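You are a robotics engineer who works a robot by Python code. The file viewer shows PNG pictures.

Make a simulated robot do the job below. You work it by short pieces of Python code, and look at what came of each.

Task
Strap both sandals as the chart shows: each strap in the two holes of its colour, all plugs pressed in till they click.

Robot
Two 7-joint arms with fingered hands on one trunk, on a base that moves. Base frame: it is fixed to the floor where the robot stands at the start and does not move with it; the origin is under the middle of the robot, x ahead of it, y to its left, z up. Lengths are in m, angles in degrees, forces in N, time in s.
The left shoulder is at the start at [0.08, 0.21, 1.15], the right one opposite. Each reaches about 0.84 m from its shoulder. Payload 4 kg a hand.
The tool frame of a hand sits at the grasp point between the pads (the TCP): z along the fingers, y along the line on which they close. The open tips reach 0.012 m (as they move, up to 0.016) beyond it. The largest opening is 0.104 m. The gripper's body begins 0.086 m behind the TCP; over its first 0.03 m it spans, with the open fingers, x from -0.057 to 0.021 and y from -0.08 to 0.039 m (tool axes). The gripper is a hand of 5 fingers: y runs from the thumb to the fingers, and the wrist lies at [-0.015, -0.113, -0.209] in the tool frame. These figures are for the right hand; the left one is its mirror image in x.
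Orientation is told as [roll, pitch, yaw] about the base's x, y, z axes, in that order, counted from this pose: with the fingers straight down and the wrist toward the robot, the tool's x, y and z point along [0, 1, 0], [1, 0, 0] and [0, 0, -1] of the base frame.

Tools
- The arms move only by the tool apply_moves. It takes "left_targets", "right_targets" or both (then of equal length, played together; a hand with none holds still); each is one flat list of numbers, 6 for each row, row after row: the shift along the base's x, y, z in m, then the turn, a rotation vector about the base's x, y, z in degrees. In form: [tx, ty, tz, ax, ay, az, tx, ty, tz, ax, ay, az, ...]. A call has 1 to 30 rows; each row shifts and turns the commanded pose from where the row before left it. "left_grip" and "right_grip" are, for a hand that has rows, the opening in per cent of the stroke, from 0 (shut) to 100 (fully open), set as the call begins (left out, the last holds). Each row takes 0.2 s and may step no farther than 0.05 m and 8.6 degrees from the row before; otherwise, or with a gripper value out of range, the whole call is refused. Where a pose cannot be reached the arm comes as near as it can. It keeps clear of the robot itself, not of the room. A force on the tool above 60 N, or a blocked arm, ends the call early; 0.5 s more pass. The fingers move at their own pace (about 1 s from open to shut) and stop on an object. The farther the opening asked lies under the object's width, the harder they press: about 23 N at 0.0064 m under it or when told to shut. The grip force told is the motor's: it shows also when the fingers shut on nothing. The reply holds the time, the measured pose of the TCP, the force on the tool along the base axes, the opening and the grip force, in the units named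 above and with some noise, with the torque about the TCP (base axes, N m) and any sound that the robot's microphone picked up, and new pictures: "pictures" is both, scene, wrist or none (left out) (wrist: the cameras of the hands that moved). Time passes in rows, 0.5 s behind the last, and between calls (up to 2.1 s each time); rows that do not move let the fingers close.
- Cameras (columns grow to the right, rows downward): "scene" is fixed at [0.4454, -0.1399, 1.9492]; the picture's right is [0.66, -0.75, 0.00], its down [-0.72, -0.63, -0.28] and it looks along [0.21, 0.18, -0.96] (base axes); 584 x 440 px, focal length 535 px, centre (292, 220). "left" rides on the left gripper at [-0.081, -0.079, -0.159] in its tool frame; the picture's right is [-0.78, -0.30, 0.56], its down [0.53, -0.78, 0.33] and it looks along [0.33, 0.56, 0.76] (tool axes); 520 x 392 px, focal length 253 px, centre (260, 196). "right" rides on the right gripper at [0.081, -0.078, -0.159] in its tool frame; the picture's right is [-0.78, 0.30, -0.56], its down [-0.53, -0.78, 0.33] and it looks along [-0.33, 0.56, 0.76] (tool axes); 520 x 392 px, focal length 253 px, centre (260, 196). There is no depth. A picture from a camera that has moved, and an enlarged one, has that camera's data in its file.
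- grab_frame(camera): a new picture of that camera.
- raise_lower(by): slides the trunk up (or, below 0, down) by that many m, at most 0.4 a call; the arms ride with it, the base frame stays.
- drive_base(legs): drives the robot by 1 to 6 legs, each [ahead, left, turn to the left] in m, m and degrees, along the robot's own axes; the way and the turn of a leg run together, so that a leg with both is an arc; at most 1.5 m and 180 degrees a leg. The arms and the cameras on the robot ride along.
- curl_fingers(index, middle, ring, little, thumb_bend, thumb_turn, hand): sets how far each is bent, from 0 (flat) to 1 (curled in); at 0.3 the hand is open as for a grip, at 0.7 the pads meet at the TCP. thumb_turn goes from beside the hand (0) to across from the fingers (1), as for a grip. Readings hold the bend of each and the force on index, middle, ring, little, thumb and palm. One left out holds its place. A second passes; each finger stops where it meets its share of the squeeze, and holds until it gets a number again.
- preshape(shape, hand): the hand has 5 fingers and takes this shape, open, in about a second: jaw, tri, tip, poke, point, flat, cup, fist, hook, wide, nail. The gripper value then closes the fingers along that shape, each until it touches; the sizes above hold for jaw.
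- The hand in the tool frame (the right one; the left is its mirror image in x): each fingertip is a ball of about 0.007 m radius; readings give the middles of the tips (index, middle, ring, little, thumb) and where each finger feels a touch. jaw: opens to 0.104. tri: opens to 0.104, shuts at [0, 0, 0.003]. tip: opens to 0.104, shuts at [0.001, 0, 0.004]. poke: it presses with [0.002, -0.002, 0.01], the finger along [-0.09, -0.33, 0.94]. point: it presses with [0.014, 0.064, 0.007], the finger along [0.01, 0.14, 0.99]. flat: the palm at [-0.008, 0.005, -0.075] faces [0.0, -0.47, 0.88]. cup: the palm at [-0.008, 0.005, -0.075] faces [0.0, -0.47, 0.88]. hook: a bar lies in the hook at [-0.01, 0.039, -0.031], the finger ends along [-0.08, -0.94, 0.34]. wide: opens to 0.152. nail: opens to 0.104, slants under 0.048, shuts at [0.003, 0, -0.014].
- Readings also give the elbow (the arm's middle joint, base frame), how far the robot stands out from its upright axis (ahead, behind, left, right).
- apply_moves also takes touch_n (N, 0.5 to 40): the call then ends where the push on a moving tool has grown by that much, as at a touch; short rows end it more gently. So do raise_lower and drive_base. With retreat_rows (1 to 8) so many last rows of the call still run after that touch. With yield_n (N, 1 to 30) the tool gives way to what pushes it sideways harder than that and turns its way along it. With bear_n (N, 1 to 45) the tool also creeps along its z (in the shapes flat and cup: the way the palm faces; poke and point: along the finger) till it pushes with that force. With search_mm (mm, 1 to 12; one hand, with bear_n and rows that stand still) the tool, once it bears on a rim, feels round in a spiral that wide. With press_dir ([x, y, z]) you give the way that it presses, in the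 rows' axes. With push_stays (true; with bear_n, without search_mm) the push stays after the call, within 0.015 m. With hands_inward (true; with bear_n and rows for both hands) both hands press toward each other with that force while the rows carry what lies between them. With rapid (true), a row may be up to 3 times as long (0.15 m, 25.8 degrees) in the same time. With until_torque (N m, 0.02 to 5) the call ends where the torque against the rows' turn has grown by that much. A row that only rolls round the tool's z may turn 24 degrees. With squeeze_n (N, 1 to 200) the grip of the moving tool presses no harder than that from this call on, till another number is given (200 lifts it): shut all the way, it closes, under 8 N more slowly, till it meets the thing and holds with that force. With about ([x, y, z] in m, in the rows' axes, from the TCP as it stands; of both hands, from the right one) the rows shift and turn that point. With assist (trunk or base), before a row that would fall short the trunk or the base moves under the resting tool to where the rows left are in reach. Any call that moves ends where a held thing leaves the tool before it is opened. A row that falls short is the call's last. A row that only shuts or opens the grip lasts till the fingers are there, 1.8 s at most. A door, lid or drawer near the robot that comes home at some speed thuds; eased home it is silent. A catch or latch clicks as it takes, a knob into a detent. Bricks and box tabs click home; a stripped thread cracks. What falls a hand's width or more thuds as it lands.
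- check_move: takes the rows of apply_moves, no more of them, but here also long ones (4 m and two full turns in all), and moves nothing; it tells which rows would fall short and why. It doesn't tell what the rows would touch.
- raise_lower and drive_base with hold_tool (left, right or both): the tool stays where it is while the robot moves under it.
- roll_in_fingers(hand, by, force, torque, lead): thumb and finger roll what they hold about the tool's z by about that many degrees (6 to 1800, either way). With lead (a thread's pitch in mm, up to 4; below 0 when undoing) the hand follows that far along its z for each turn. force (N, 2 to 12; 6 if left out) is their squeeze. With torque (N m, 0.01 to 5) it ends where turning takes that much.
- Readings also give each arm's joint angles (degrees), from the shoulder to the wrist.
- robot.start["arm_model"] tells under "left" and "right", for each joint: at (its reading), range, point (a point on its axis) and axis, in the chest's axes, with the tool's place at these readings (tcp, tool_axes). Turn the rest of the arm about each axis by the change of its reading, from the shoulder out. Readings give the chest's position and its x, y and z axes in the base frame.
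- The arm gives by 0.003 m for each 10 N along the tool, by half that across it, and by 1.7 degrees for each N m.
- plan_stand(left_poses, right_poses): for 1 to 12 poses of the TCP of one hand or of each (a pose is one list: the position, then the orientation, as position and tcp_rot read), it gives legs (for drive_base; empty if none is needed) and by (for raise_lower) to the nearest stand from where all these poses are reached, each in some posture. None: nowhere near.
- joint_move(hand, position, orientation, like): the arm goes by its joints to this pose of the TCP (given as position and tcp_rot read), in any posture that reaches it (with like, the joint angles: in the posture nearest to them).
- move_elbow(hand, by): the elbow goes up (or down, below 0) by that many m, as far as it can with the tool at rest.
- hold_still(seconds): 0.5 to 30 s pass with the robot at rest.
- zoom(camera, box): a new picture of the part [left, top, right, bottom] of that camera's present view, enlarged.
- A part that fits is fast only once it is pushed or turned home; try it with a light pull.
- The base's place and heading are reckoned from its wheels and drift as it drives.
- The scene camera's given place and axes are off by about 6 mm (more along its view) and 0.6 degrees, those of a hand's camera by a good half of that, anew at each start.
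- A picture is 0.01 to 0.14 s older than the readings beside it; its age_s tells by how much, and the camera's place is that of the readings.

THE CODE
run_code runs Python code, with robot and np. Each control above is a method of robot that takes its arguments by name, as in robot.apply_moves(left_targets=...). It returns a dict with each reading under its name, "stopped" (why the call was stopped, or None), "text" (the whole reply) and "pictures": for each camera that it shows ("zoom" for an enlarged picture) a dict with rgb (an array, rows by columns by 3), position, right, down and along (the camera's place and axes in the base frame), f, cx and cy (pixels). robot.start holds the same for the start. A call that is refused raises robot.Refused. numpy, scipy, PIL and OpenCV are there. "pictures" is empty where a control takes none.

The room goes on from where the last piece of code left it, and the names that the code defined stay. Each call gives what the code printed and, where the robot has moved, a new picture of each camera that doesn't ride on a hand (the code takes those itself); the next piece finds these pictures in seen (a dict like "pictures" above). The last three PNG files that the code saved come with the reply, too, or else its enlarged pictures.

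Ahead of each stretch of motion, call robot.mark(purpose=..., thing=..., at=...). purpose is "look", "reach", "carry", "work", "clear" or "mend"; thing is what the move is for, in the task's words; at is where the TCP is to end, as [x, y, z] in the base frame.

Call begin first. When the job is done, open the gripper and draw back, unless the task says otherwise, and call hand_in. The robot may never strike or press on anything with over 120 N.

Request:
begin()

```text
The code runs in /workdir/runs/start0.
t: 0.0
left_position: [0.5858, 0.1131, 1.1411]
left_tcp_rot: [0.1, 0.1, 0.0]
left_contact_force: [-0.7, 0.2, 0.0]
left_ft_torque: [0.0, -0.01, 0.01]
left_gripper_width: 0.1039
left_gripper_force: 0.1
left_shape: jaw
left_bend: [0.3, 0.3, 0.3, 0.3, 0.3, 0.97]
left_finger forces: [0.0, 0.0, 0.0, 0.0, 0.0, 0.1]
left_fingertips: [[-0.0059, 0.0578, 0.0029], [0.0112, 0.0587, 0.0041], [0.0279, 0.0605, 0.0], [0.0427, 0.0567, -0.0191], [0.0009, -0.0593, 0.0017]]
left_joint angles: [-27.1, 81.5, 22.3, 77.2, -34.7, -113.2, -10.5]
left_elbow: [0.3378, 0.0703, 1.086]
right_position: [0.5015, -0.3281, 1.1141]
right_tcp_rot: [0.0, 0.2, 0.0]
right_contact_force: [0.4, -0.1, -0.5]
right_ft_torque: [0.0, 0.02, 0.0]
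right_gripper_width: 0.1033
right_gripper_force: 0.1
right_shape: jaw
right_bend: [0.3, 0.3, 0.3, 0.3, 0.3, 0.97]
right_finger forces: [0.0, 0.0, 0.1, 0.1, 0.0, 0.1]
right_fingertips: [[0.0064, 0.0583, 0.0034], [-0.0106, 0.059, 0.004], [-0.0284, 0.0588, 0.0002], [-0.0428, 0.0567, -0.0191], [0.0005, -0.0591, 0.0016]]
right_joint angles: [47.1, 76.4, -28.9, 94.9, 52.3, -115.5, 15.2]
right_elbow: [0.2674, -0.4261, 1.0602]
trunk travel left (down, up): [-0.525, 0.315]
robot x, y, heading: [0.001, 0.0005, 0.1]
stands out: [0.66, 0.27, 0.296, 0.5]
chest position: [0.0033, -0.0017, 1.1495]
chest axes: [[1.0, 0.0, -0.003], [0.0, 1.0, 0.0012], [0.003, -0.0012, 1.0]]
at 0 s; pictures: scene
```

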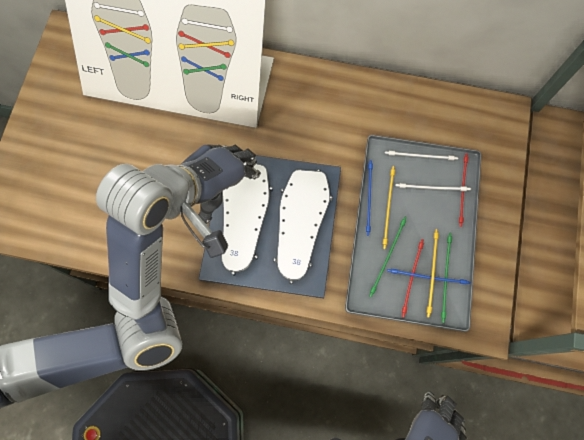

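```python
from PIL import Image
import json
print({k:(v if k!='pictures' else list(v.keys())) for k,v in robot.start.items() if k not in('text',)})
def save(p,name,scale=1):
    im=Image.fromarray(np.asarray(p['rgb']).astype(np.uint8))
    if scale!=1: im=im.resize((int(im.width*scale),int(im.height*scale)),Image.LANCZOS)
    im.save(name)
z1=robot.zoom(camera='scene',box=[70,0,270,130])['pictures']['zoom']; save(z1,'z1.png')
z2=robot.zoom(camera='scene',box=[190,150,350,300])['pictures']['zoom']; save(z2,'z2.png')
z3=robot.zoom(camera='scene',box=[335,125,495,340])['pictures']['zoom']; save(z3,'z3.png')
print({k:v for k,v in z3.items() if k!='rgb'}, z3['rgb'].shape)
```

```text
{'stopped': None, 't': 0.0, 'left_position': [0.5858, 0.1131, 1.1411], 'left_tcp_rot': [0.1, 0.1, 0.0], 'left_contact_force': [-0.7, 0.2, 0.0], 'left_ft_torque': [0.0, -0.01, 0.01], 'left_gripper_width': 0.1039, 'left_gripper_force': 0.1, 'left_shape': 'jaw', 'left_bend': [0.3, 0.3, 0.3, 0.3, 0.3, 0.97], 'left_finger forces': [0.0, 0.0, 0.0, 0.0, 0.0, 0.1], 'left_fingertips': [[-0.0059, 0.0578, 0.0029], [0.0112, 0.0587, 0.0041], [0.0279, 0.0605, 0.0], [0.0427, 0.0567, -0.0191], [0.0009, -0.0593, 0.0017]], 'left_joint angles': [-27.1, 81.5, 22.3, 77.2, -34.7, -113.2, -10.5], 'left_elbow': [0.3378, 0.0703, 1.086], 'right_position': [0.5015, -0.3281, 1.1141], 'right_tcp_rot': [0.0, 0.2, 0.0], 'right_contact_force': [0.4, -0.1, -0.5], 'right_ft_torque': [0.0, 0.02, 0.0], 'right_gripper_width': 0.1033, 'right_gripper_force': 0.1, 'right_shape': 'jaw', 'right_bend': [0.3, 0.3, 0.3, 0.3, 0.3, 0.97], 'right_finger forces': [0.0, 0.0, 0.1, 0.1, 0.0, 0.1], 'right_fingertips': [[0.0064, 0.0583, 0.0034], [-0.0106, 0.059, 0.004], [-0.0284, 0.0588, 0.0002], [-0.0428, 0.0567, -0.0191], [0.0005, -0.0591, 0.0016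]], 'right_joint angles': [47.1, 76.4, -28.9, 94.9, 52.3, -115.5, 15.2], 'right_elbow': [0.2674, -0.4261, 1.0602], 'trunk travel left (down, up)': [-0.525, 0.315], 'robot x, y, heading': [0.001, 0.0005, 0.1], 'stands out': [0.66, 0.27, 0.296, 0.5], 'chest position': [0.0033, -0.0017, 1.1495], 'chest axes': [[1.0, 0.0, -0.003], [0.0, 1.0, 0.0012], [0.003, -0.0012, 1.0]], 'pictures': ['scene', 'right', 'left'], 'arm_model': {'left': {'at': [-27.12, 81.49, 22.26, 77.19, -34.7, -113.24, -10.52], 'range': [[-107.0, 107.0], [-66.0, 124.0], [-147.0, 147.0], [2.0, 147.0], [-164.0, 164.0], [-115.0, 115.0], [-172.0, 172.0]], 'point': [[0.0763, 0.2114, 0.0701], [0.0765, 0.2113, 0.0001], [0.1558, 0.1708, -0.0129], [0.3349, 0.0705, -0.0617], [0.3651, 0.0968, 0.0279], [0.463, 0.1312, 0.2035], [0.5054, 0.1311, 0.1478]], 'axis': [[-0.003, 0.0012, 1.0], [-0.4558, -0.8901, -0.0003], [-0.8807, 0.451, 0.1448], [-0.3731, -0.8489, 0.3744], [-0.4798, -0.1689, -0.861], [0.1453, -0.983, 0.1118], [-0.6058, 0.001, 0.7956]], 'slides': [False, False, False, False, False, False, False], 'tcp': [0.5775, 0.1159, -0.0051], 'tool_axes': [[0.0, 1.0, -0.0013], [1.0, 0.0, 0.005], [0.005, -0.0013, -1.0]]}, 'right': {'at': [47.15, 76.37, -28.87, 94.92, 52.27, -115.47, 15.22], 'range': [[-107.0, 107.0], [-66.0, 124.0], [-147.0, 147.0], [2.0, 147.0], [-164.0, 164.0], [-115.0, 115.0], [-172.0, 172.0]], 'point': [[0.0763, -0.2086, 0.0706], [0.0765, -0.2087, 0.0006], [0.1361, -0.2728, -0.0204], [0.2652, -0.426, -0.0863], [0.2927, -0.3892, 0.0003], [0.3811, -0.3406, 0.1776], [0.4235, -0.3407, 0.1219]], 'axis': [[0.003, -0.0012, -1.0], [-0.7331, -0.6801, -0.0014], [0.6617, -0.7127, -0.2329], [-0.5661, -0.6785, 0.4683], [0.4332, 0.2385, 0.8692], [0.2084, -0.9647, 0.1608], [0.6054, -0.0019, -0.7959]], 'slides': [False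, False, False, False, False, False, False], 'tcp': [0.4955, -0.3261, -0.0311], 'tool_axes': [[0.0006, 1.0, -0.0019], [1.0, -0.0006, 0.0044], [0.0044, -0.0019, -1.0]]}}}
{'position': array([ 0.4454, -0.1399,  1.9492]), 'right': array([ 0.6605, -0.7508,  0.    ]), 'down': array([-0.7214, -0.6347, -0.2771]), 'along': array([ 0.2081,  0.1831, -0.9608]), 'f': 1094.1, 'cx': 40.3, 'cy': 194.4, 'age_s': 0.052} (440, 584, 3)
at 0 s; pictures: z1.png, z2.png, z3.png
```

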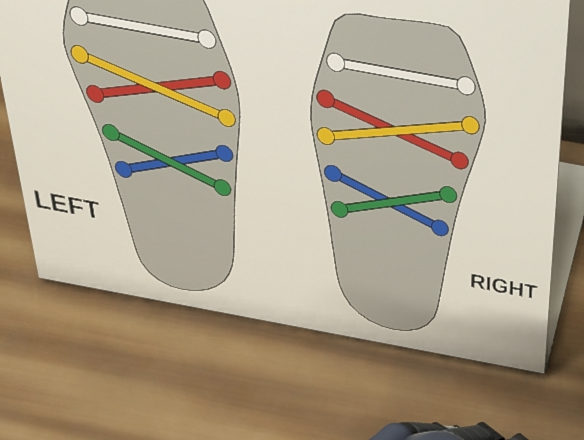

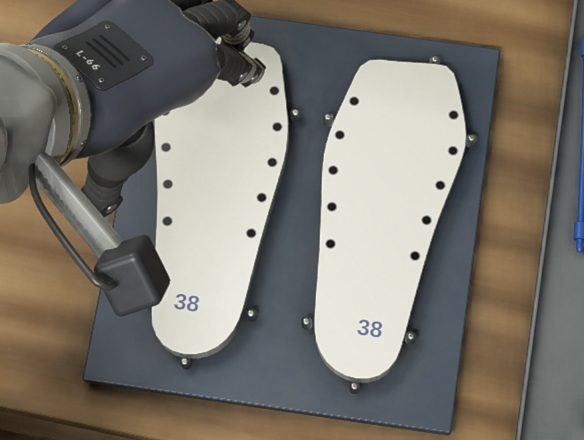

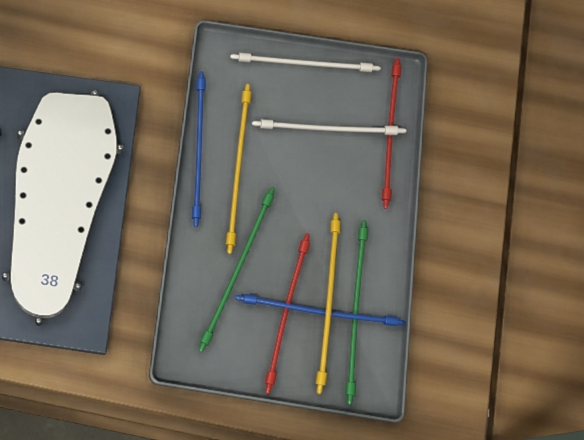

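```python
for c in ['left','right']:
    p=robot.grab_frame(camera=c)['pictures'][c]; save(p,c+'.png',2)
    print(c,{k:v for k,v in p.items() if k!='rgb'})
z3=robot.zoom(camera='scene',box=[375,140,475,215])['pictures']['zoom']; save(z3,'z3.png',2)
```

```text
left {'position': array([0.5051, 0.0334, 1.2995]), 'right': array([-0.2977, -0.7751, -0.5573]), 'down': array([-0.776 ,  0.5365, -0.3316]), 'along': array([ 0.556 ,  0.3337, -0.7612]), 'f': 252.8, 'cx': 260.0, 'cy': 196.0, 'age_s': 0.019}
right {'position': array([ 0.4252, -0.2474,  1.2753]), 'right': array([ 0.297 , -0.7767,  0.5553]), 'down': array([-0.7773, -0.5345, -0.3317]), 'along': array([ 0.5546, -0.3331, -0.7626]), 'f': 252.8, 'cx': 260.0, 'cy': 196.0, 'age_s': 0.035}
at 0 s; pictures: left.png, right.png, z3.png
```

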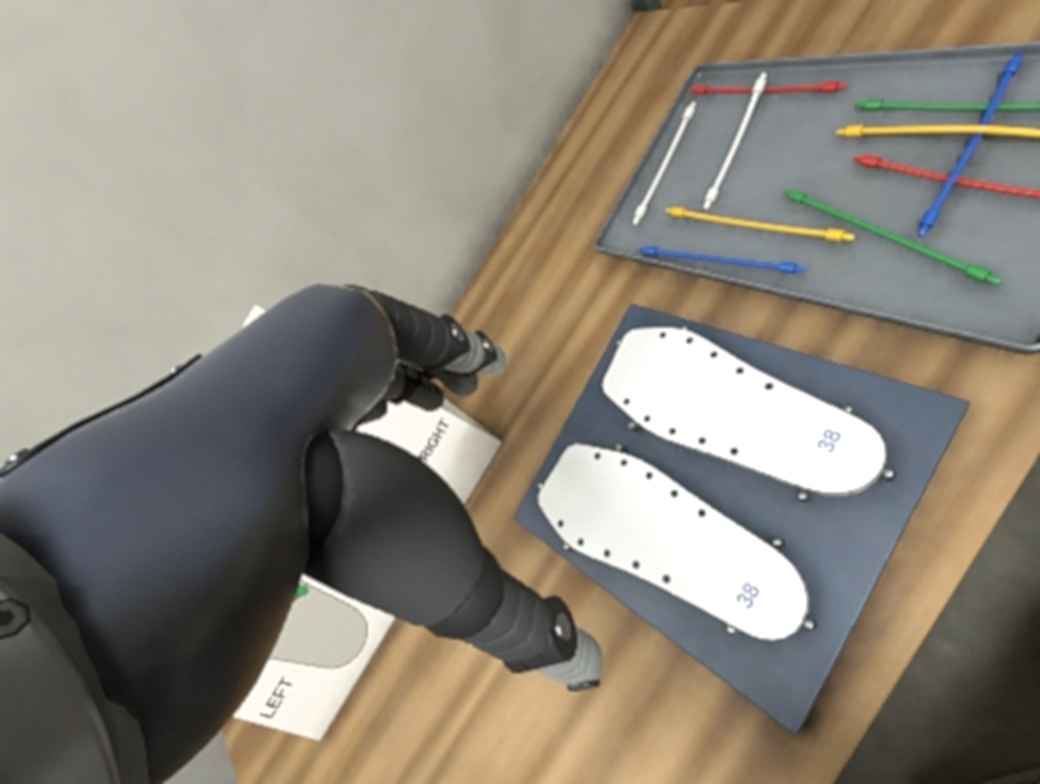

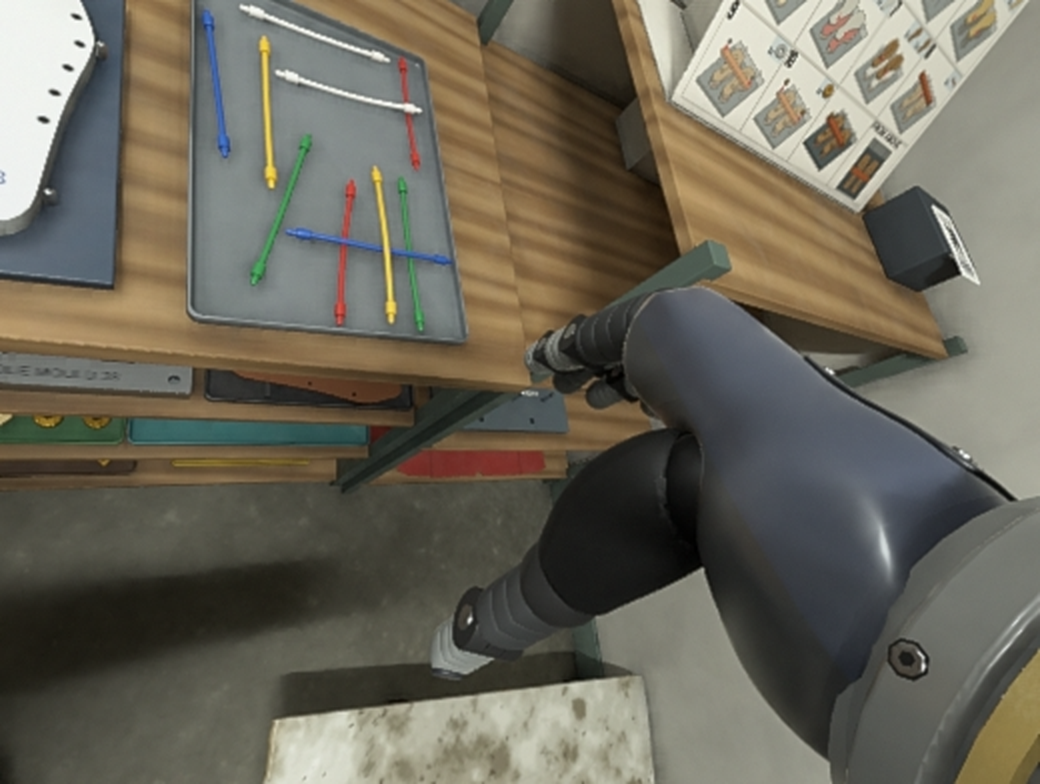

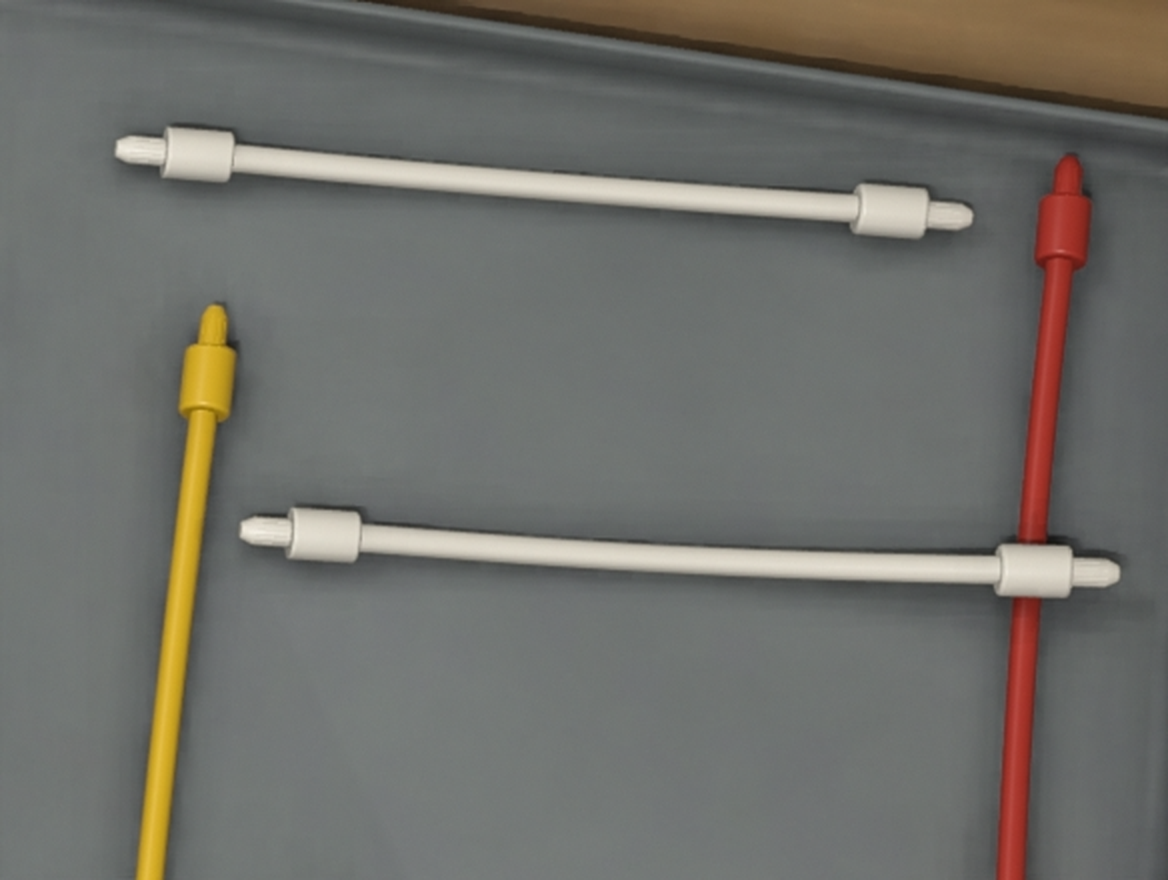

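```python
def Z(cam,box,name=None,scale=1):
    p=robot.zoom(camera=cam,box=box)['pictures']['zoom']
    if name: save(p,name,scale)
    return p
def ray(p,u,v):
    d=np.array(p['along'])+np.array(p['right'])*(u-p['cx'])/p['f']+np.array(p['down'])*(v-p['cy'])/p['f']
    return np.array(p['position']),d/np.linalg.norm(d)
def proj(p,X):
    d=np.array(X)-np.array(p['position']); z=d@np.array(p['along'])
    return np.stack([p['cx']+p['f']*(d@np.array(p['right']))/z,p['cy']+p['f']*(d@np.array(p['down']))/z],-1)
def onz(p,u,v,z):
    o,d=ray(p,u,v); return o+d*(z-o[2])/d[2]
def tri(rays):
    A=np.zeros((3,3));b=np.zeros(3)
    for o,d in rays:
        M=np.eye(3)-np.outer(d,d);A+=M;b+=M@o
    X=np.linalg.solve(A,b)
    return X,[np.linalg.norm(np.cross(X-o,d)) for o,d in rays]
S0=Z('scene',[205,155,345,295],'a.png',2)
L0=Z('left',[255,150,465,340],'b.png',2)
R0=Z('right',[0,0,240,180],'c.png',2)
for p in (S0,L0,R0): print(p['rgb'].shape,p['f'],p['cx'],p['cy'])
```

```text
(440, 584, 3) 1680.3 345.4 204.3
(392, 520, 3) 521.7 53.7 94.9
(392, 520, 3) 547.8 563.3 424.7
at 0 s; pictures: a.png, b.png, c.png
```

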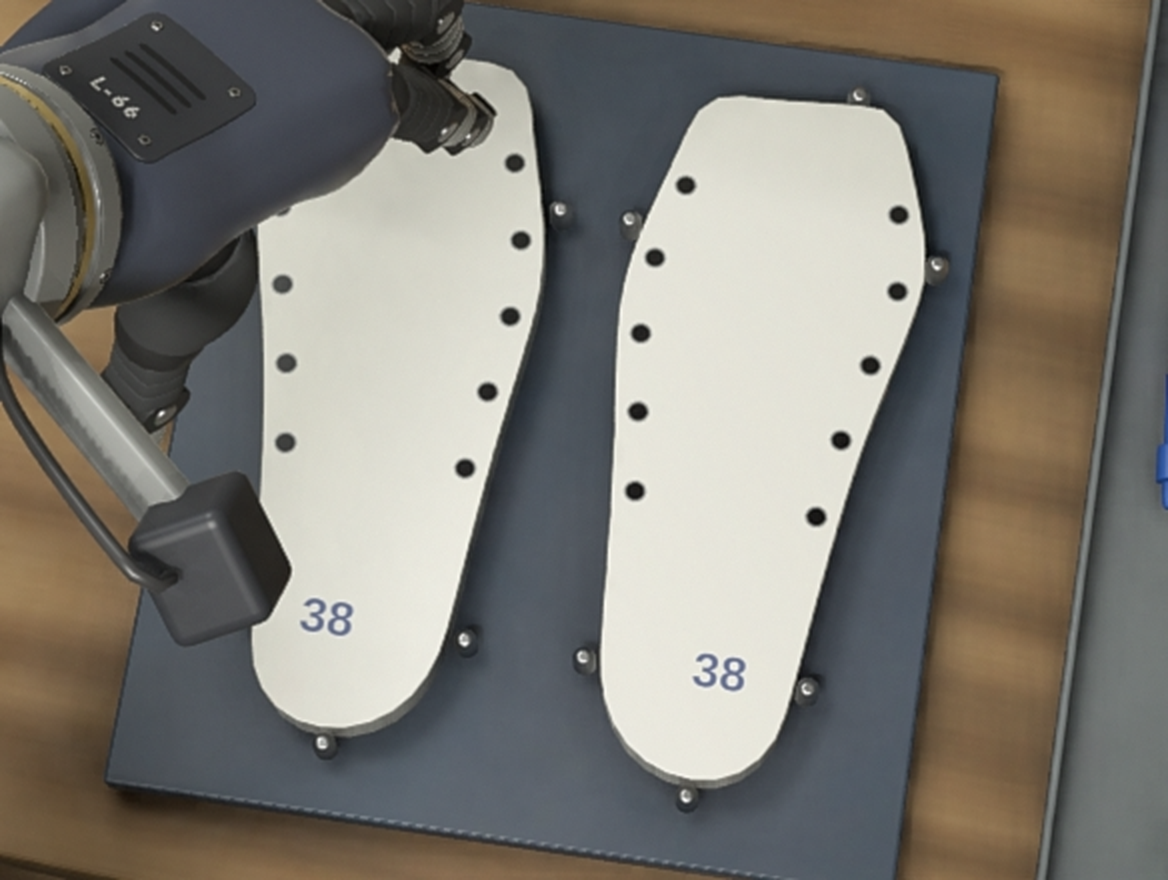

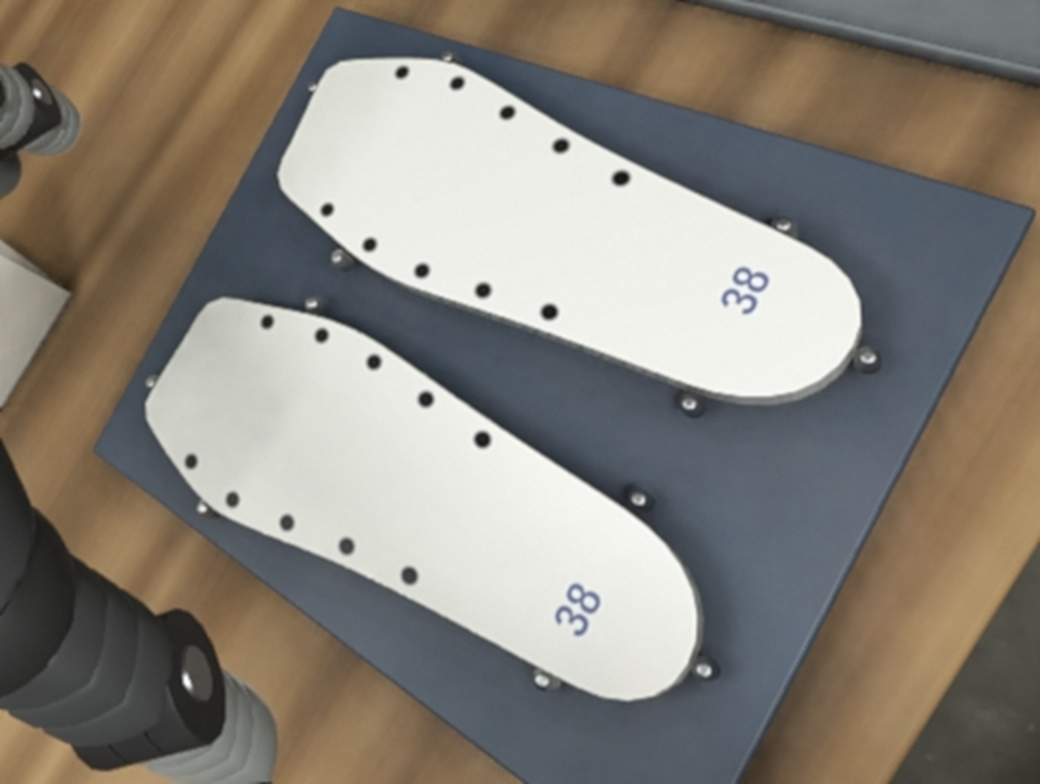

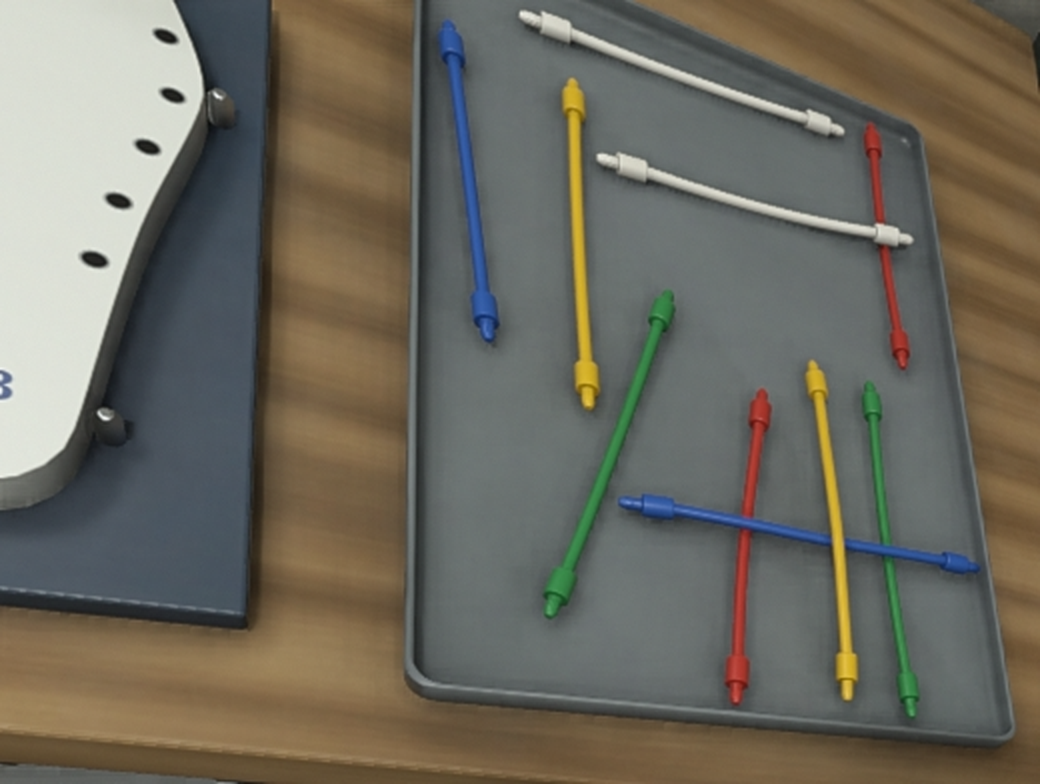

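```python
import cv2
def refine(p,u,v,r=7,dark=True):
    g=np.asarray(p['rgb']).astype(float).mean(2)
    for it in range(3):
        u0,v0=int(round(u)),int(round(v))
        yy,xx=np.mgrid[v0-r:v0+r+1,u0-r:u0+r+1]
        w=g[v0-r:v0+r+1,u0-r:u0+r+1]
        m=((xx-u)**2+(yy-v)**2)<=r*r
        hi=np.percentile(w[m],90); lo=w[m].min()
        ww=np.clip((hi-w)/(hi-lo)-0.25,0,0.5)*m
        u=(ww*xx).sum()/ww.sum(); v=(ww*yy).sum()/ww.sum()
    return u+0.5,v+0.5
sc={'RL':[(685,185),(655,257),(640,333),(638,411),(635,491)],'RR':[(898,214),(897,291),(870,365),(841,440),(816,517)],
    'LR':[(514,162),(521,240),(510,316),(487,391),(465,468)],'LL':[None,None,(282,284),(286,363),(285,442)]}
lc={'RL':[(327,209),(370,244),(422,270),(483,290),(549,312)],'RR':[(402,72),(457,83),(507,112),(561,146),(621,178)],
    'LR':[(267,322),(321,335),(374,362),(426,399),(483,439)],'LL':[(191,461),(232,499),(287,522),(346,546),(409,575)]}
rc={'RR':[(166,36),(172,95),(147,146),(118,201),(94,259)]}
obs={}
for k in sc:
    for i in range(5):
        rays=[];o={}
        if sc[k][i]: o['s']=refine(S0,sc[k][i][0]/2,sc[k][i][1]/2,8); rays.append(ray(S0,*o['s']))
        o['l']=refine(L0,lc[k][i][0]/2,lc[k][i][1]/2,6); rays.append(ray(L0,*o['l']))
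        if k in rc: o['r']=refine(R0,rc[k][i][0]/2,rc[k][i][1]/2,8); rays.append(ray(R0,*o['r']))
        obs[k,i]=o
        if len(rays)>1:
            X,e=tri(rays); print(k,i,X.round(4),np.round(e,4))
            if len(rays)==3: print('   LR only',[np.round(a,4) for a in tri(rays[1:])])
```

```text
RL 0 [0.7383 0.1207 0.8677] [0.0008 0.0008]
RL 1 [0.7119 0.1113 0.8672] [0.0007 0.0007]
RL 2 [0.6887 0.097  0.8669] [0.0006 0.0006]
RL 3 [0.6676 0.0793 0.8669] [0.0004 0.0004]
RL 4 [0.6463 0.0616 0.867 ] [0.0003 0.0003]
RR 0 [0.781  0.0591 0.8637] [0.0017 0.0013 0.0018]
   LR only [array([0.7844, 0.0604, 0.8605]), array([0.0007, 0.0007])]
RR 1 [0.7599 0.0414 0.8634] [0.0018 0.0011 0.0019]
   LR only [array([0.763 , 0.0423, 0.8604]), array([0.0007, 0.0007])]
RR 2 [0.734  0.0311 0.8629] [0.0019 0.0009 0.002 ]
   LR only [array([0.7366, 0.0317, 0.8603]), array([0.0008, 0.0008])]
RR 3 [0.7077 0.0214 0.8623] [0.002  0.0007 0.0021]
   LR only [array([0.71  , 0.0216, 0.86  ]), array([0.0009, 0.0009])]
RR 4 [0.6822 0.0101 0.8618] [0.0021 0.0004 0.0022]
   LR only [array([0.6842, 0.0102, 0.8599]), array([0.001, 0.001])]
LR 0 [0.7055 0.1701 0.8673] [0.0008 0.0008]
LR 1 [0.6864 0.1498 0.8666] [0.0007 0.0007]
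LR 2 [0.6641 0.1343 0.8658] [0.0005 0.0005]
LR 3 [0.6397 0.1223 0.8648] [0.0004 0.0004]
LR 4 [0.6152 0.1101 0.8635] [0.0002 0.0002]
LL 2 [0.6211 0.1999 0.8663] [0.0007 0.0007]
LL 3 [0.6021 0.1805 0.8636] [0.0005 0.0005]
LL 4 [0.5827 0.1635 0.8562] [0.0004 0.0004]
at 0 s; pictures: none, as the robot has not moved
```

```python
Ra=Z('right',[130,15,217,80],'a.png',2)
Rb=Z('right',[135,80,235,170],'b.png',2)
Lb=Z('left',[410,20,520,125],'c.png',2)
```

```text
at 0 s; pictures: a.png, b.png, c.png
```

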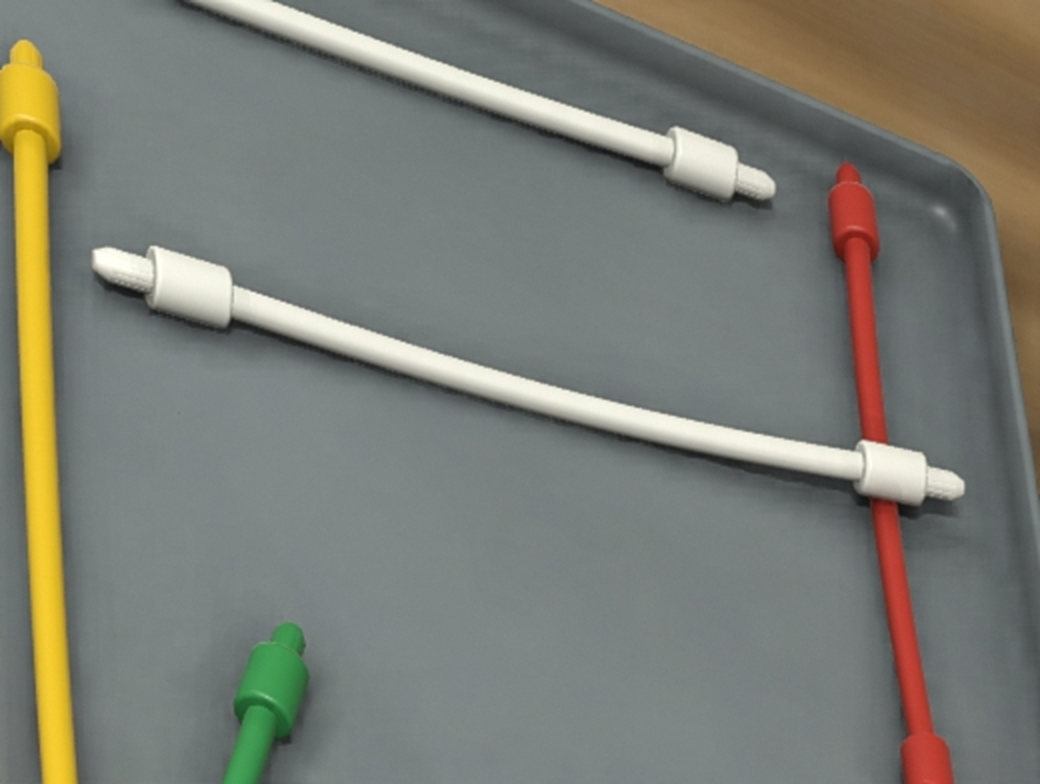

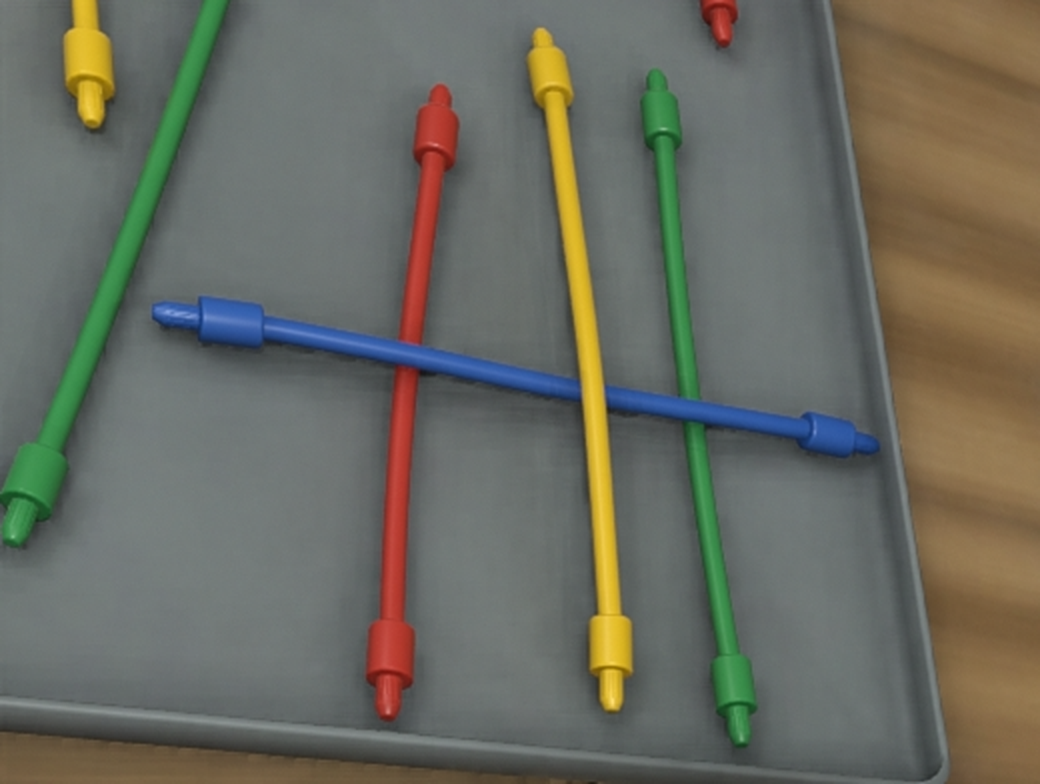

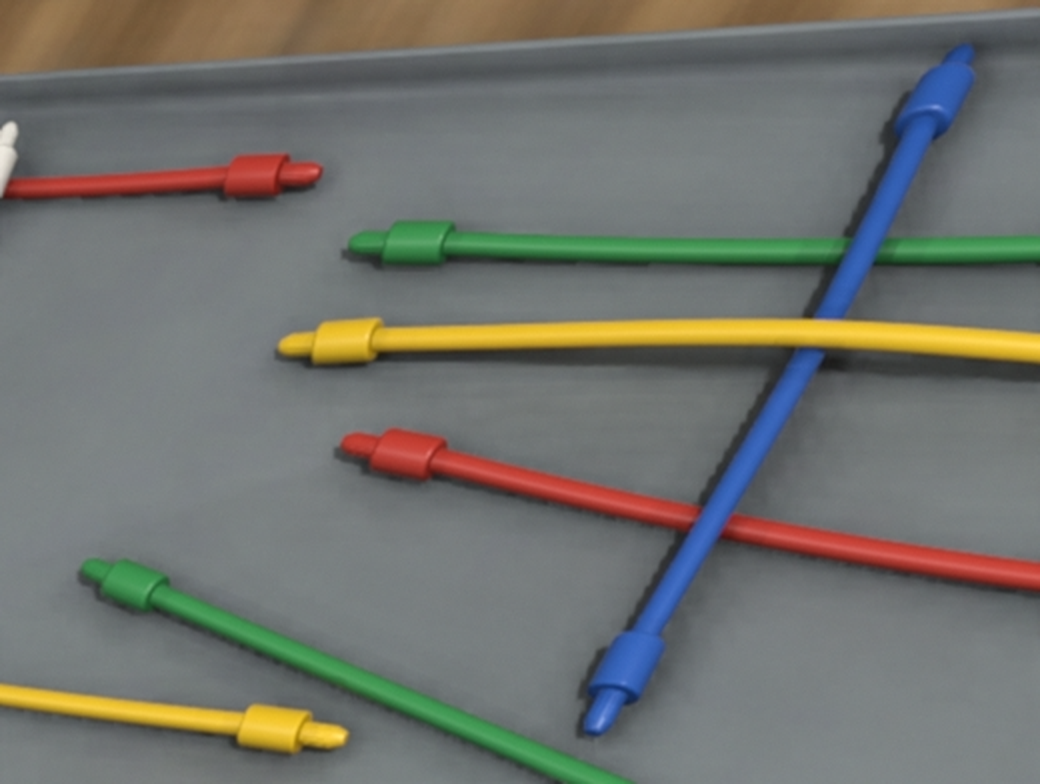

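```python
St1=Z('scene',[355,140,485,255],'a.png',2)
St2=Z('scene',[355,210,485,330],'b.png',2)
Lt=Z('left',[300,20,520,160],'c.png',2)
```

```text
at 0 s; pictures: a.png, b.png, c.png
```

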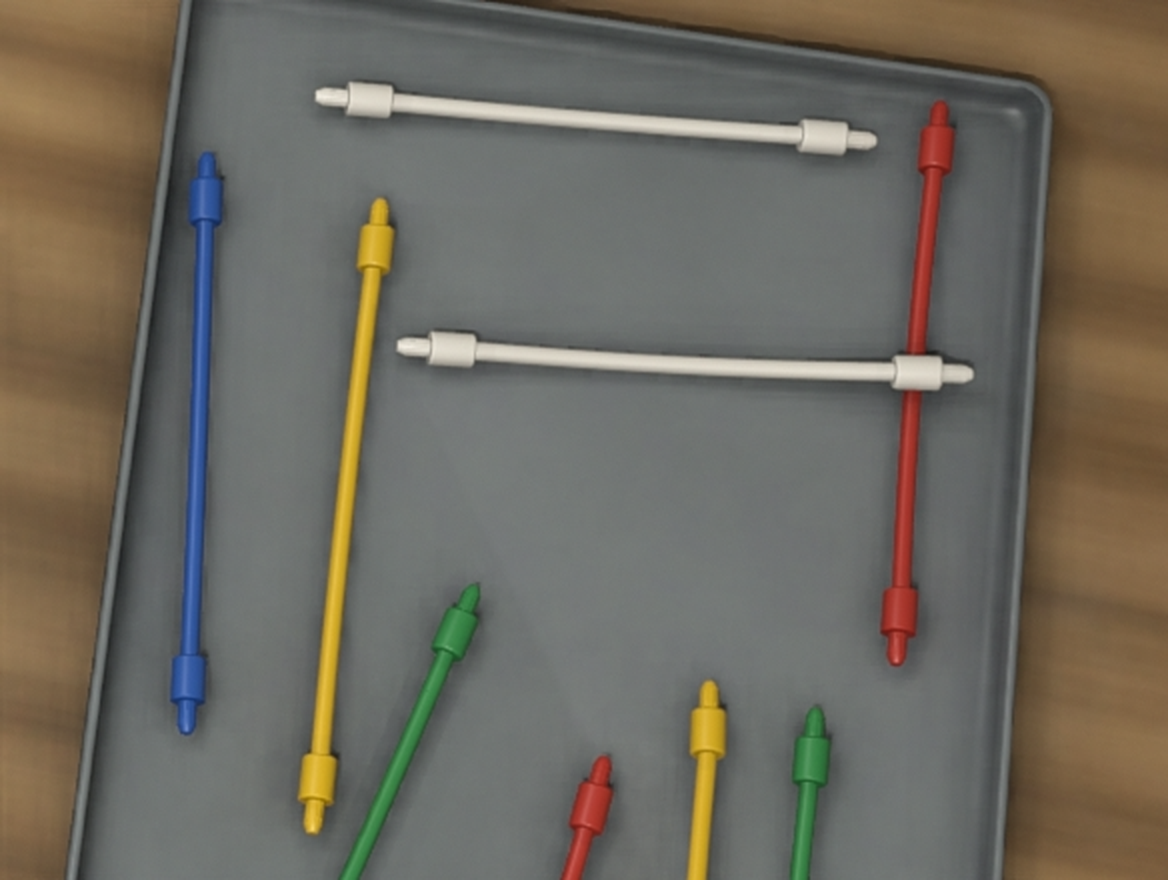

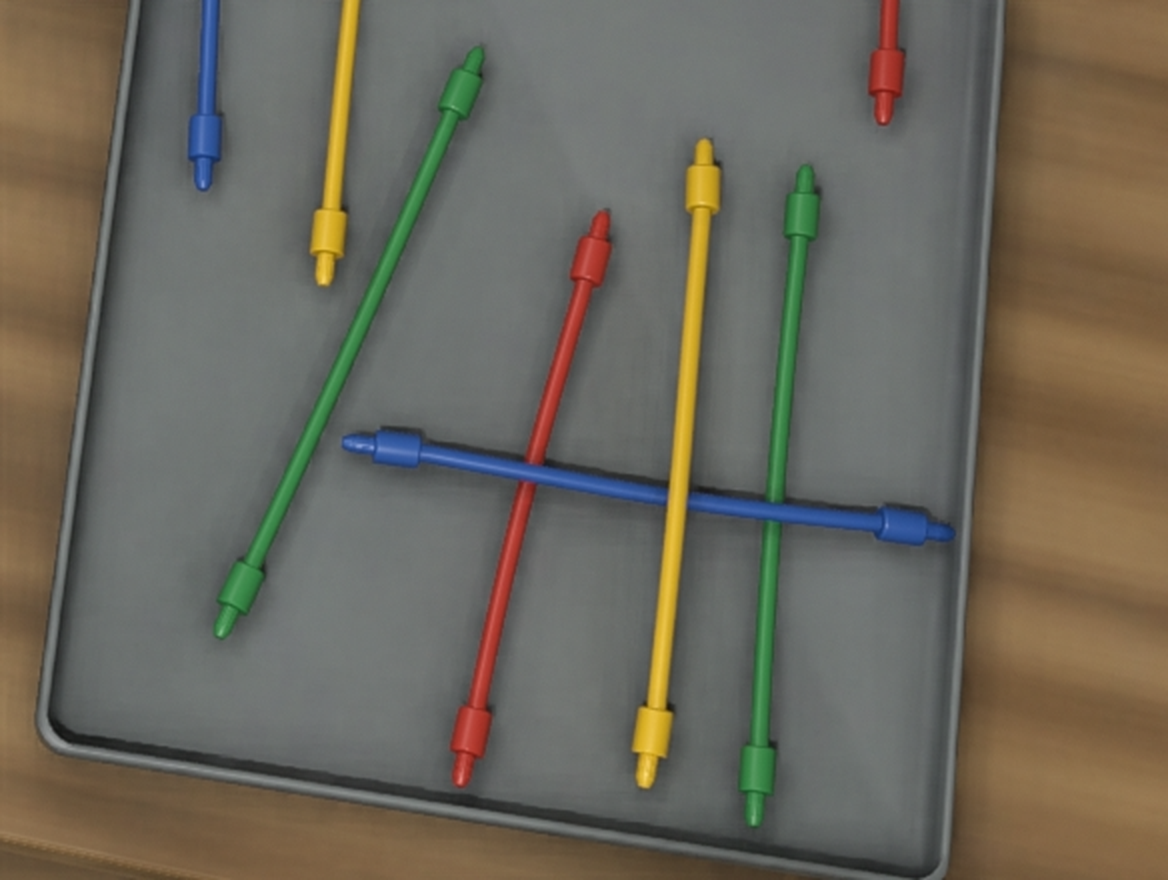

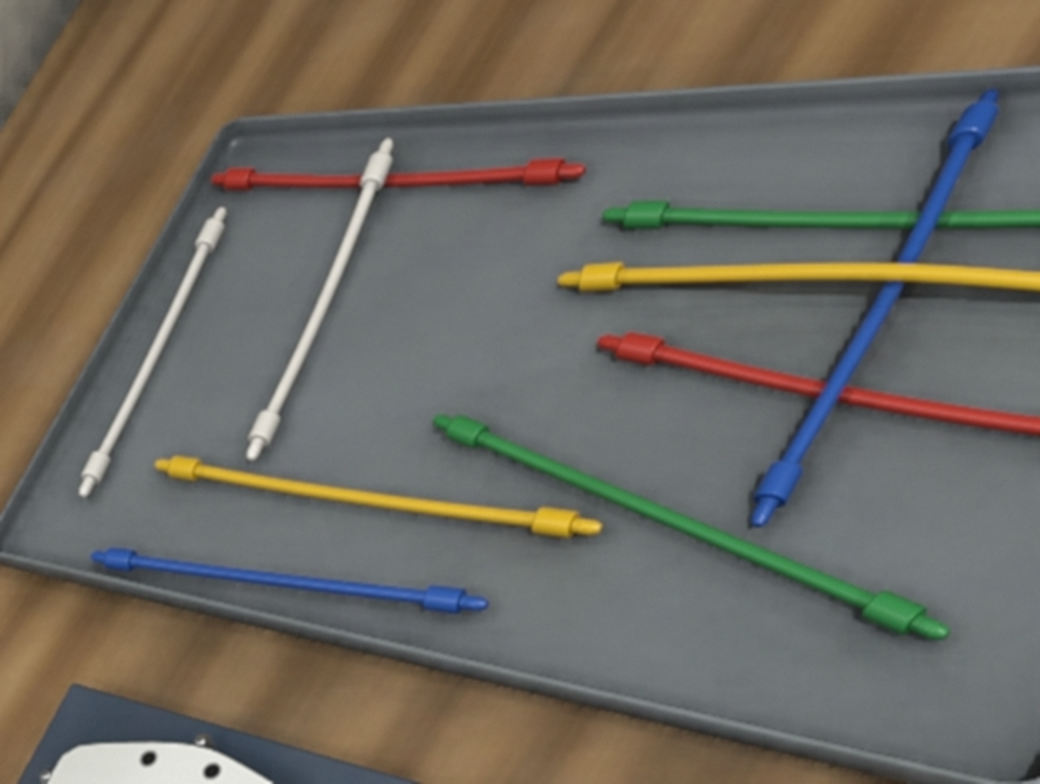

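```python
from scipy.optimize import least_squares
from scipy.spatial.transform import Rotation as Rot
o1=dict(W1a=(370,100),W1b=(824,137),W2a=(452,349),W2b=(917,372),R1a=(936,149),R1b=(899,609),B1a=(206,200),B1b=(189,678),Y1a=(376,248),Y1b=(318,778))
o2=dict(G1a=(461,91),G1b=(240,587),R2a=(591,261),R2b=(471,731),Y2a=(703,188),Y2b=(653,731),G2a=(802,215),G2b=(758,768),B2a=(398,448),B2b=(901,525))
o3=dict(W1a=(95,467),W1b=(210,233),W2a=(263,430),W2b=(377,168),R1a=(236,179),R1b=(544,172),B1a=(119,560),B1b=(443,599),Y1a=(183,468),Y1b=(553,522),G1a=(466,430),G1b=(893,611),R2a=(641,349),Y2a=(601,277),G2a=(646,214),B2a=(777,485),B2b=(975,122))
o4=dict(W1a=(553,27),W1b=(818,123),W2a=(632,168),W2b=(887,236),R1a=(873,143),R1b=(900,344),B1a=(452,46),B1b=(484,306),Y1a=(573,102),Y1b=(587,378),G1a=(663,313),G1b=(561,583),R2a=(761,412),R2b=(738,670),Y2a=(817,382),Y2b=(847,668),G2a=(872,403),G2b=(909,688),B2a=(657,507),B2b=(957,563))
OB=[] # (camid,pic,key,u,v,sigma)
for cam,p,o in (('s',St1,o1),('s',St2,o2),('l',Lt,o3),('r',R0,o4)):
    for k,(u,v) in o.items(): OB.append((cam,p,k,u/2+0.25,v/2+0.25,0.6))
for (k,i),o in obs.items():
    for c,(u,v) in o.items(): OB.append((c,{'s':S0,'l':L0,'r':R0}[c],k+str(i),u,v,0.25))
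hk=[k+str(i) for k in ('LL','LR','RL','RR') for i in range(5)]
pk=list(o4.keys())
def corr(p,e):
    # e: 3 shift (cam axes), 3 rot (cam axes)
    M=np.array([p['right'],p['down'],p['along']]).T
    U,_,Vt=np.linalg.svd(M); M=U@Vt
    M2=M@Rot.from_rotvec(e[3:]).as_matrix()
    q=dict(p); q['position']=np.array(p['position'])+M@e[:3]; q['right'],q['down'],q['along']=M2.T
    return q
def unpack(x):
    E={'s':x[0:6],'l':x[6:12],'r':x[12:18]}; zs,zt=x[18],x[19]; P={};j=20
    for k in hk: P[k]=np.array([x[j],x[j+1],zs]); j+=2
    for k in pk: P[k]=np.array([x[j],x[j+1],zt+x[j+2]]); j+=3
    return E,P,zs,zt
def res(x):
    E,P,zs,zt=unpack(x); r=[]
    for c,p,k,u,v,s in OB: r+=list((proj(corr(p,E[c]),P[k])-(u,v))/s)
    r+=list(E['s']/np.array([.004,.004,.007,.006,.006,.006]))
    for c in 'lr': r+=list(E[c]/np.array([.002,.002,.003,.004,.004,.004]))
    for k in pk: r.append((P[k][2]-zt)/(0.01 if k in('W2b','B2a','B2b') else 0.0003))
    return np.array(r)
x0=[0]*18+[0.863,0.84]
for k in hk:
    x0+=list(onz(L0,*obs[k[:2],int(k[2])]['l'],0.863)[:2])
for k in pk: x0+=list(onz(R0,o4[k][0]/2,o4[k][1]/2,0.84)[:2])+[0]
sol=least_squares(res,np.array(x0),x_scale=0.001)
E,P,zs,zt=unpack(sol.x)
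cov=np.linalg.inv(sol.jac.T@sol.jac)
print('rms',np.sqrt((sol.fun**2).mean()),zs,zt,np.sqrt(np.diag(cov))[18:22])
for c in E: print(c,(E[c][:3]*1000).round(1),np.degrees(E[c][3:]).round(2))
d=np.mean([P['L'+'L%d'%i]-P['RR%d'%i] for i in range(5)],0); th=np.arctan2(d[1],d[0])-np.pi/2; print('theta',np.degrees(th))
Rt=Rot.from_euler('z',th).as_matrix()
for k in hk+pk: print(k,P[k].round(4),(Rt.T@P[k]).round(4))
for k in pk[::2]: print(k[:2],np.linalg.norm(P[k]-P[k[:2]+'b']).round(4))
```

```text
rms 0.5482540755167401 0.8644124368250646 0.8424180252224008 [0.00434065 0.00459321 0.00281486 0.00334475]
s [ 2.7  2.  -6.9] [ 0.15 -0.06 -0.53]
l [ 0.9 -0.4  1.2] [ 0.03  0.03 -0.12]
r [-1.1 -0.8 -2.3] [-0.26 -0.11  0.2 ]
theta 33.66181599843985
LL0 [0.6663 0.2322 0.8644] [ 0.6833 -0.176   0.8644]
LL1 [0.6416 0.2196 0.8644] [ 0.6557 -0.1729  0.8644]
LL2 [0.6218 0.1996 0.8644] [ 0.6282 -0.1785  0.8644]
LL3 [0.6023 0.1791 0.8644] [ 0.6006 -0.1848  0.8644]
LL4 [0.5819 0.16   0.8644] [ 0.573  -0.1893  0.8644]
LR0 [0.7072 0.1705 0.8644] [ 0.6831 -0.2501  0.8644]
LR1 [0.6878 0.1498 0.8644] [ 0.6555 -0.2566  0.8644]
LR2 [0.6653 0.1339 0.8644] [ 0.6279 -0.2573  0.8644]
LR3 [0.6405 0.1214 0.8644] [ 0.6004 -0.254   0.8644]
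LR4 [0.6157 0.1088 0.8644] [ 0.5728 -0.2507  0.8644]
RL0 [0.7406 0.1211 0.8644] [ 0.6835 -0.3097  0.8644]
RL1 [0.7139 0.1114 0.8644] [ 0.6559 -0.303   0.8644]
RL2 [0.6905 0.0968 0.8644] [ 0.6283 -0.3022  0.8644]
RL3 [0.6693 0.0788 0.8644] [ 0.6008 -0.3054  0.8644]
RL4 [0.648  0.061  0.8644] [ 0.5732 -0.3085  0.8644]
RR0 [0.7815 0.0593 0.8644] [ 0.6833 -0.3838  0.8644]
RR1 [0.7602 0.0415 0.8644] [ 0.6557 -0.3868  0.8644]
RR2 [0.734  0.031  0.8644] [ 0.6282 -0.381   0.8644]
RR3 [0.7075 0.0211 0.8644] [ 0.6006 -0.3746  0.8644]
RR4 [0.6819 0.0097 0.8644] [ 0.573  -0.3699  0.8644]
W1a [0.9538 0.0079 0.8424] [ 0.7982 -0.5221  0.8424]
W1b [ 1.0338 -0.0991  0.8425] [ 0.8055 -0.6555  0.8425]
W2a [ 0.9091 -0.0587  0.8422] [ 0.7241 -0.5528  0.8422]
W2b [ 0.9909 -0.1635  0.8472] [ 0.7341 -0.6853  0.8472]
R1a [ 1.053  -0.1254  0.8424] [ 0.8069 -0.688   0.8424]
R1b [ 0.9323 -0.2025  0.8423] [ 0.6637 -0.6853  0.8423]
B1a [0.8973 0.0234 0.8423] [ 0.7598 -0.4779  0.8423]
B1b [ 0.7823 -0.065   0.8425] [ 0.6151 -0.4878  0.8425]
Y1a [ 0.9188 -0.0227  0.8425] [ 0.7522 -0.5282  0.8425]
Y1b [ 0.7842 -0.1105  0.8423] [ 0.5914 -0.5267  0.8423]
G1a [ 0.8435 -0.1128  0.8424] [ 0.6395 -0.5614  0.8424]
G1b [ 0.6866 -0.1575  0.8425] [ 0.4842 -0.5116  0.8425]
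R2a [ 0.8284 -0.1729  0.8425] [ 0.5936 -0.6031  0.8425]
R2b [ 0.6985 -0.2318  0.8424] [ 0.4529 -0.5801  0.8424]
Y2a [ 0.8678 -0.1838  0.8426] [ 0.6204 -0.634   0.8426]
Y2b [ 0.7326 -0.27    0.8424] [ 0.4601 -0.6308  0.8424]
G2a [ 0.8806 -0.2104  0.8425] [ 0.6164 -0.6632  0.8425]
G2b [ 0.744  -0.2985  0.8423] [ 0.4538 -0.6608  0.8423]
B2a [ 0.7479 -0.1657  0.8413] [ 0.5307 -0.5524  0.8413]
B2b [ 0.8257 -0.2871  0.8445] [ 0.5281 -0.6966  0.8445]
W1 0.1337
W2 0.133
R1 0.1432
B1 0.145
Y1 0.1608
G1 0.1632
R2 0.1426
Y2 0.1603
G2 0.1626
B2 0.1442
at 0 s; pictures: none, as the robot has not moved
```

```python
from PIL import ImageDraw
def plan(p,z,xr,yr,res=0.001,grid=0.05):
    xs=np.arange(xr[1],xr[0],-res); ys=np.arange(yr[1],yr[0],-res)
    X,Y=np.meshgrid(xs,ys,indexing='ij')
    W=np.stack([X,Y,np.full_like(X,z)],-1)@Rt.T
    uv=proj(p,W).astype(np.float32)-0.5
    im=cv2.remap(np.asarray(p['rgb']).astype(np.uint8),uv[...,0],uv[...,1],cv2.INTER_CUBIC)
    im=Image.fromarray(im); d=ImageDraw.Draw(im)
    if grid:
        for x in np.arange(np.ceil(xr[0]/grid)*grid,xr[1],grid):
            r=(xr[1]-x)/res; d.line([(0,r),(8,r)],fill=(255,0,0)); d.text((10,r-5),'%.2f'%x,fill=(255,0,0))
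        for y in np.arange(np.ceil(yr[0]/grid)*grid,yr[1],grid):
            c=(yr[1]-y)/res; d.line([(c,0),(c,8)],fill=(255,0,0)); d.text((c-10,10),'%.2f'%y,fill=(255,0,0))
    return im
Sf=robot.grab_frame(camera='scene')['pictures']['scene']
plan(corr(Sf,E['s']),0.835,(0.2,1.1),(-1.0,0.35)).save('a.png')
plan(corr(L0,E['l']),zs,(0.44,0.78),(-0.45,-0.11),0.0004).save('b.png')
C=Z('scene',[60,0,280,135])
save(C,'c.png',2)
```

```text
at 0 s; pictures: a.png, b.png, c.png
```

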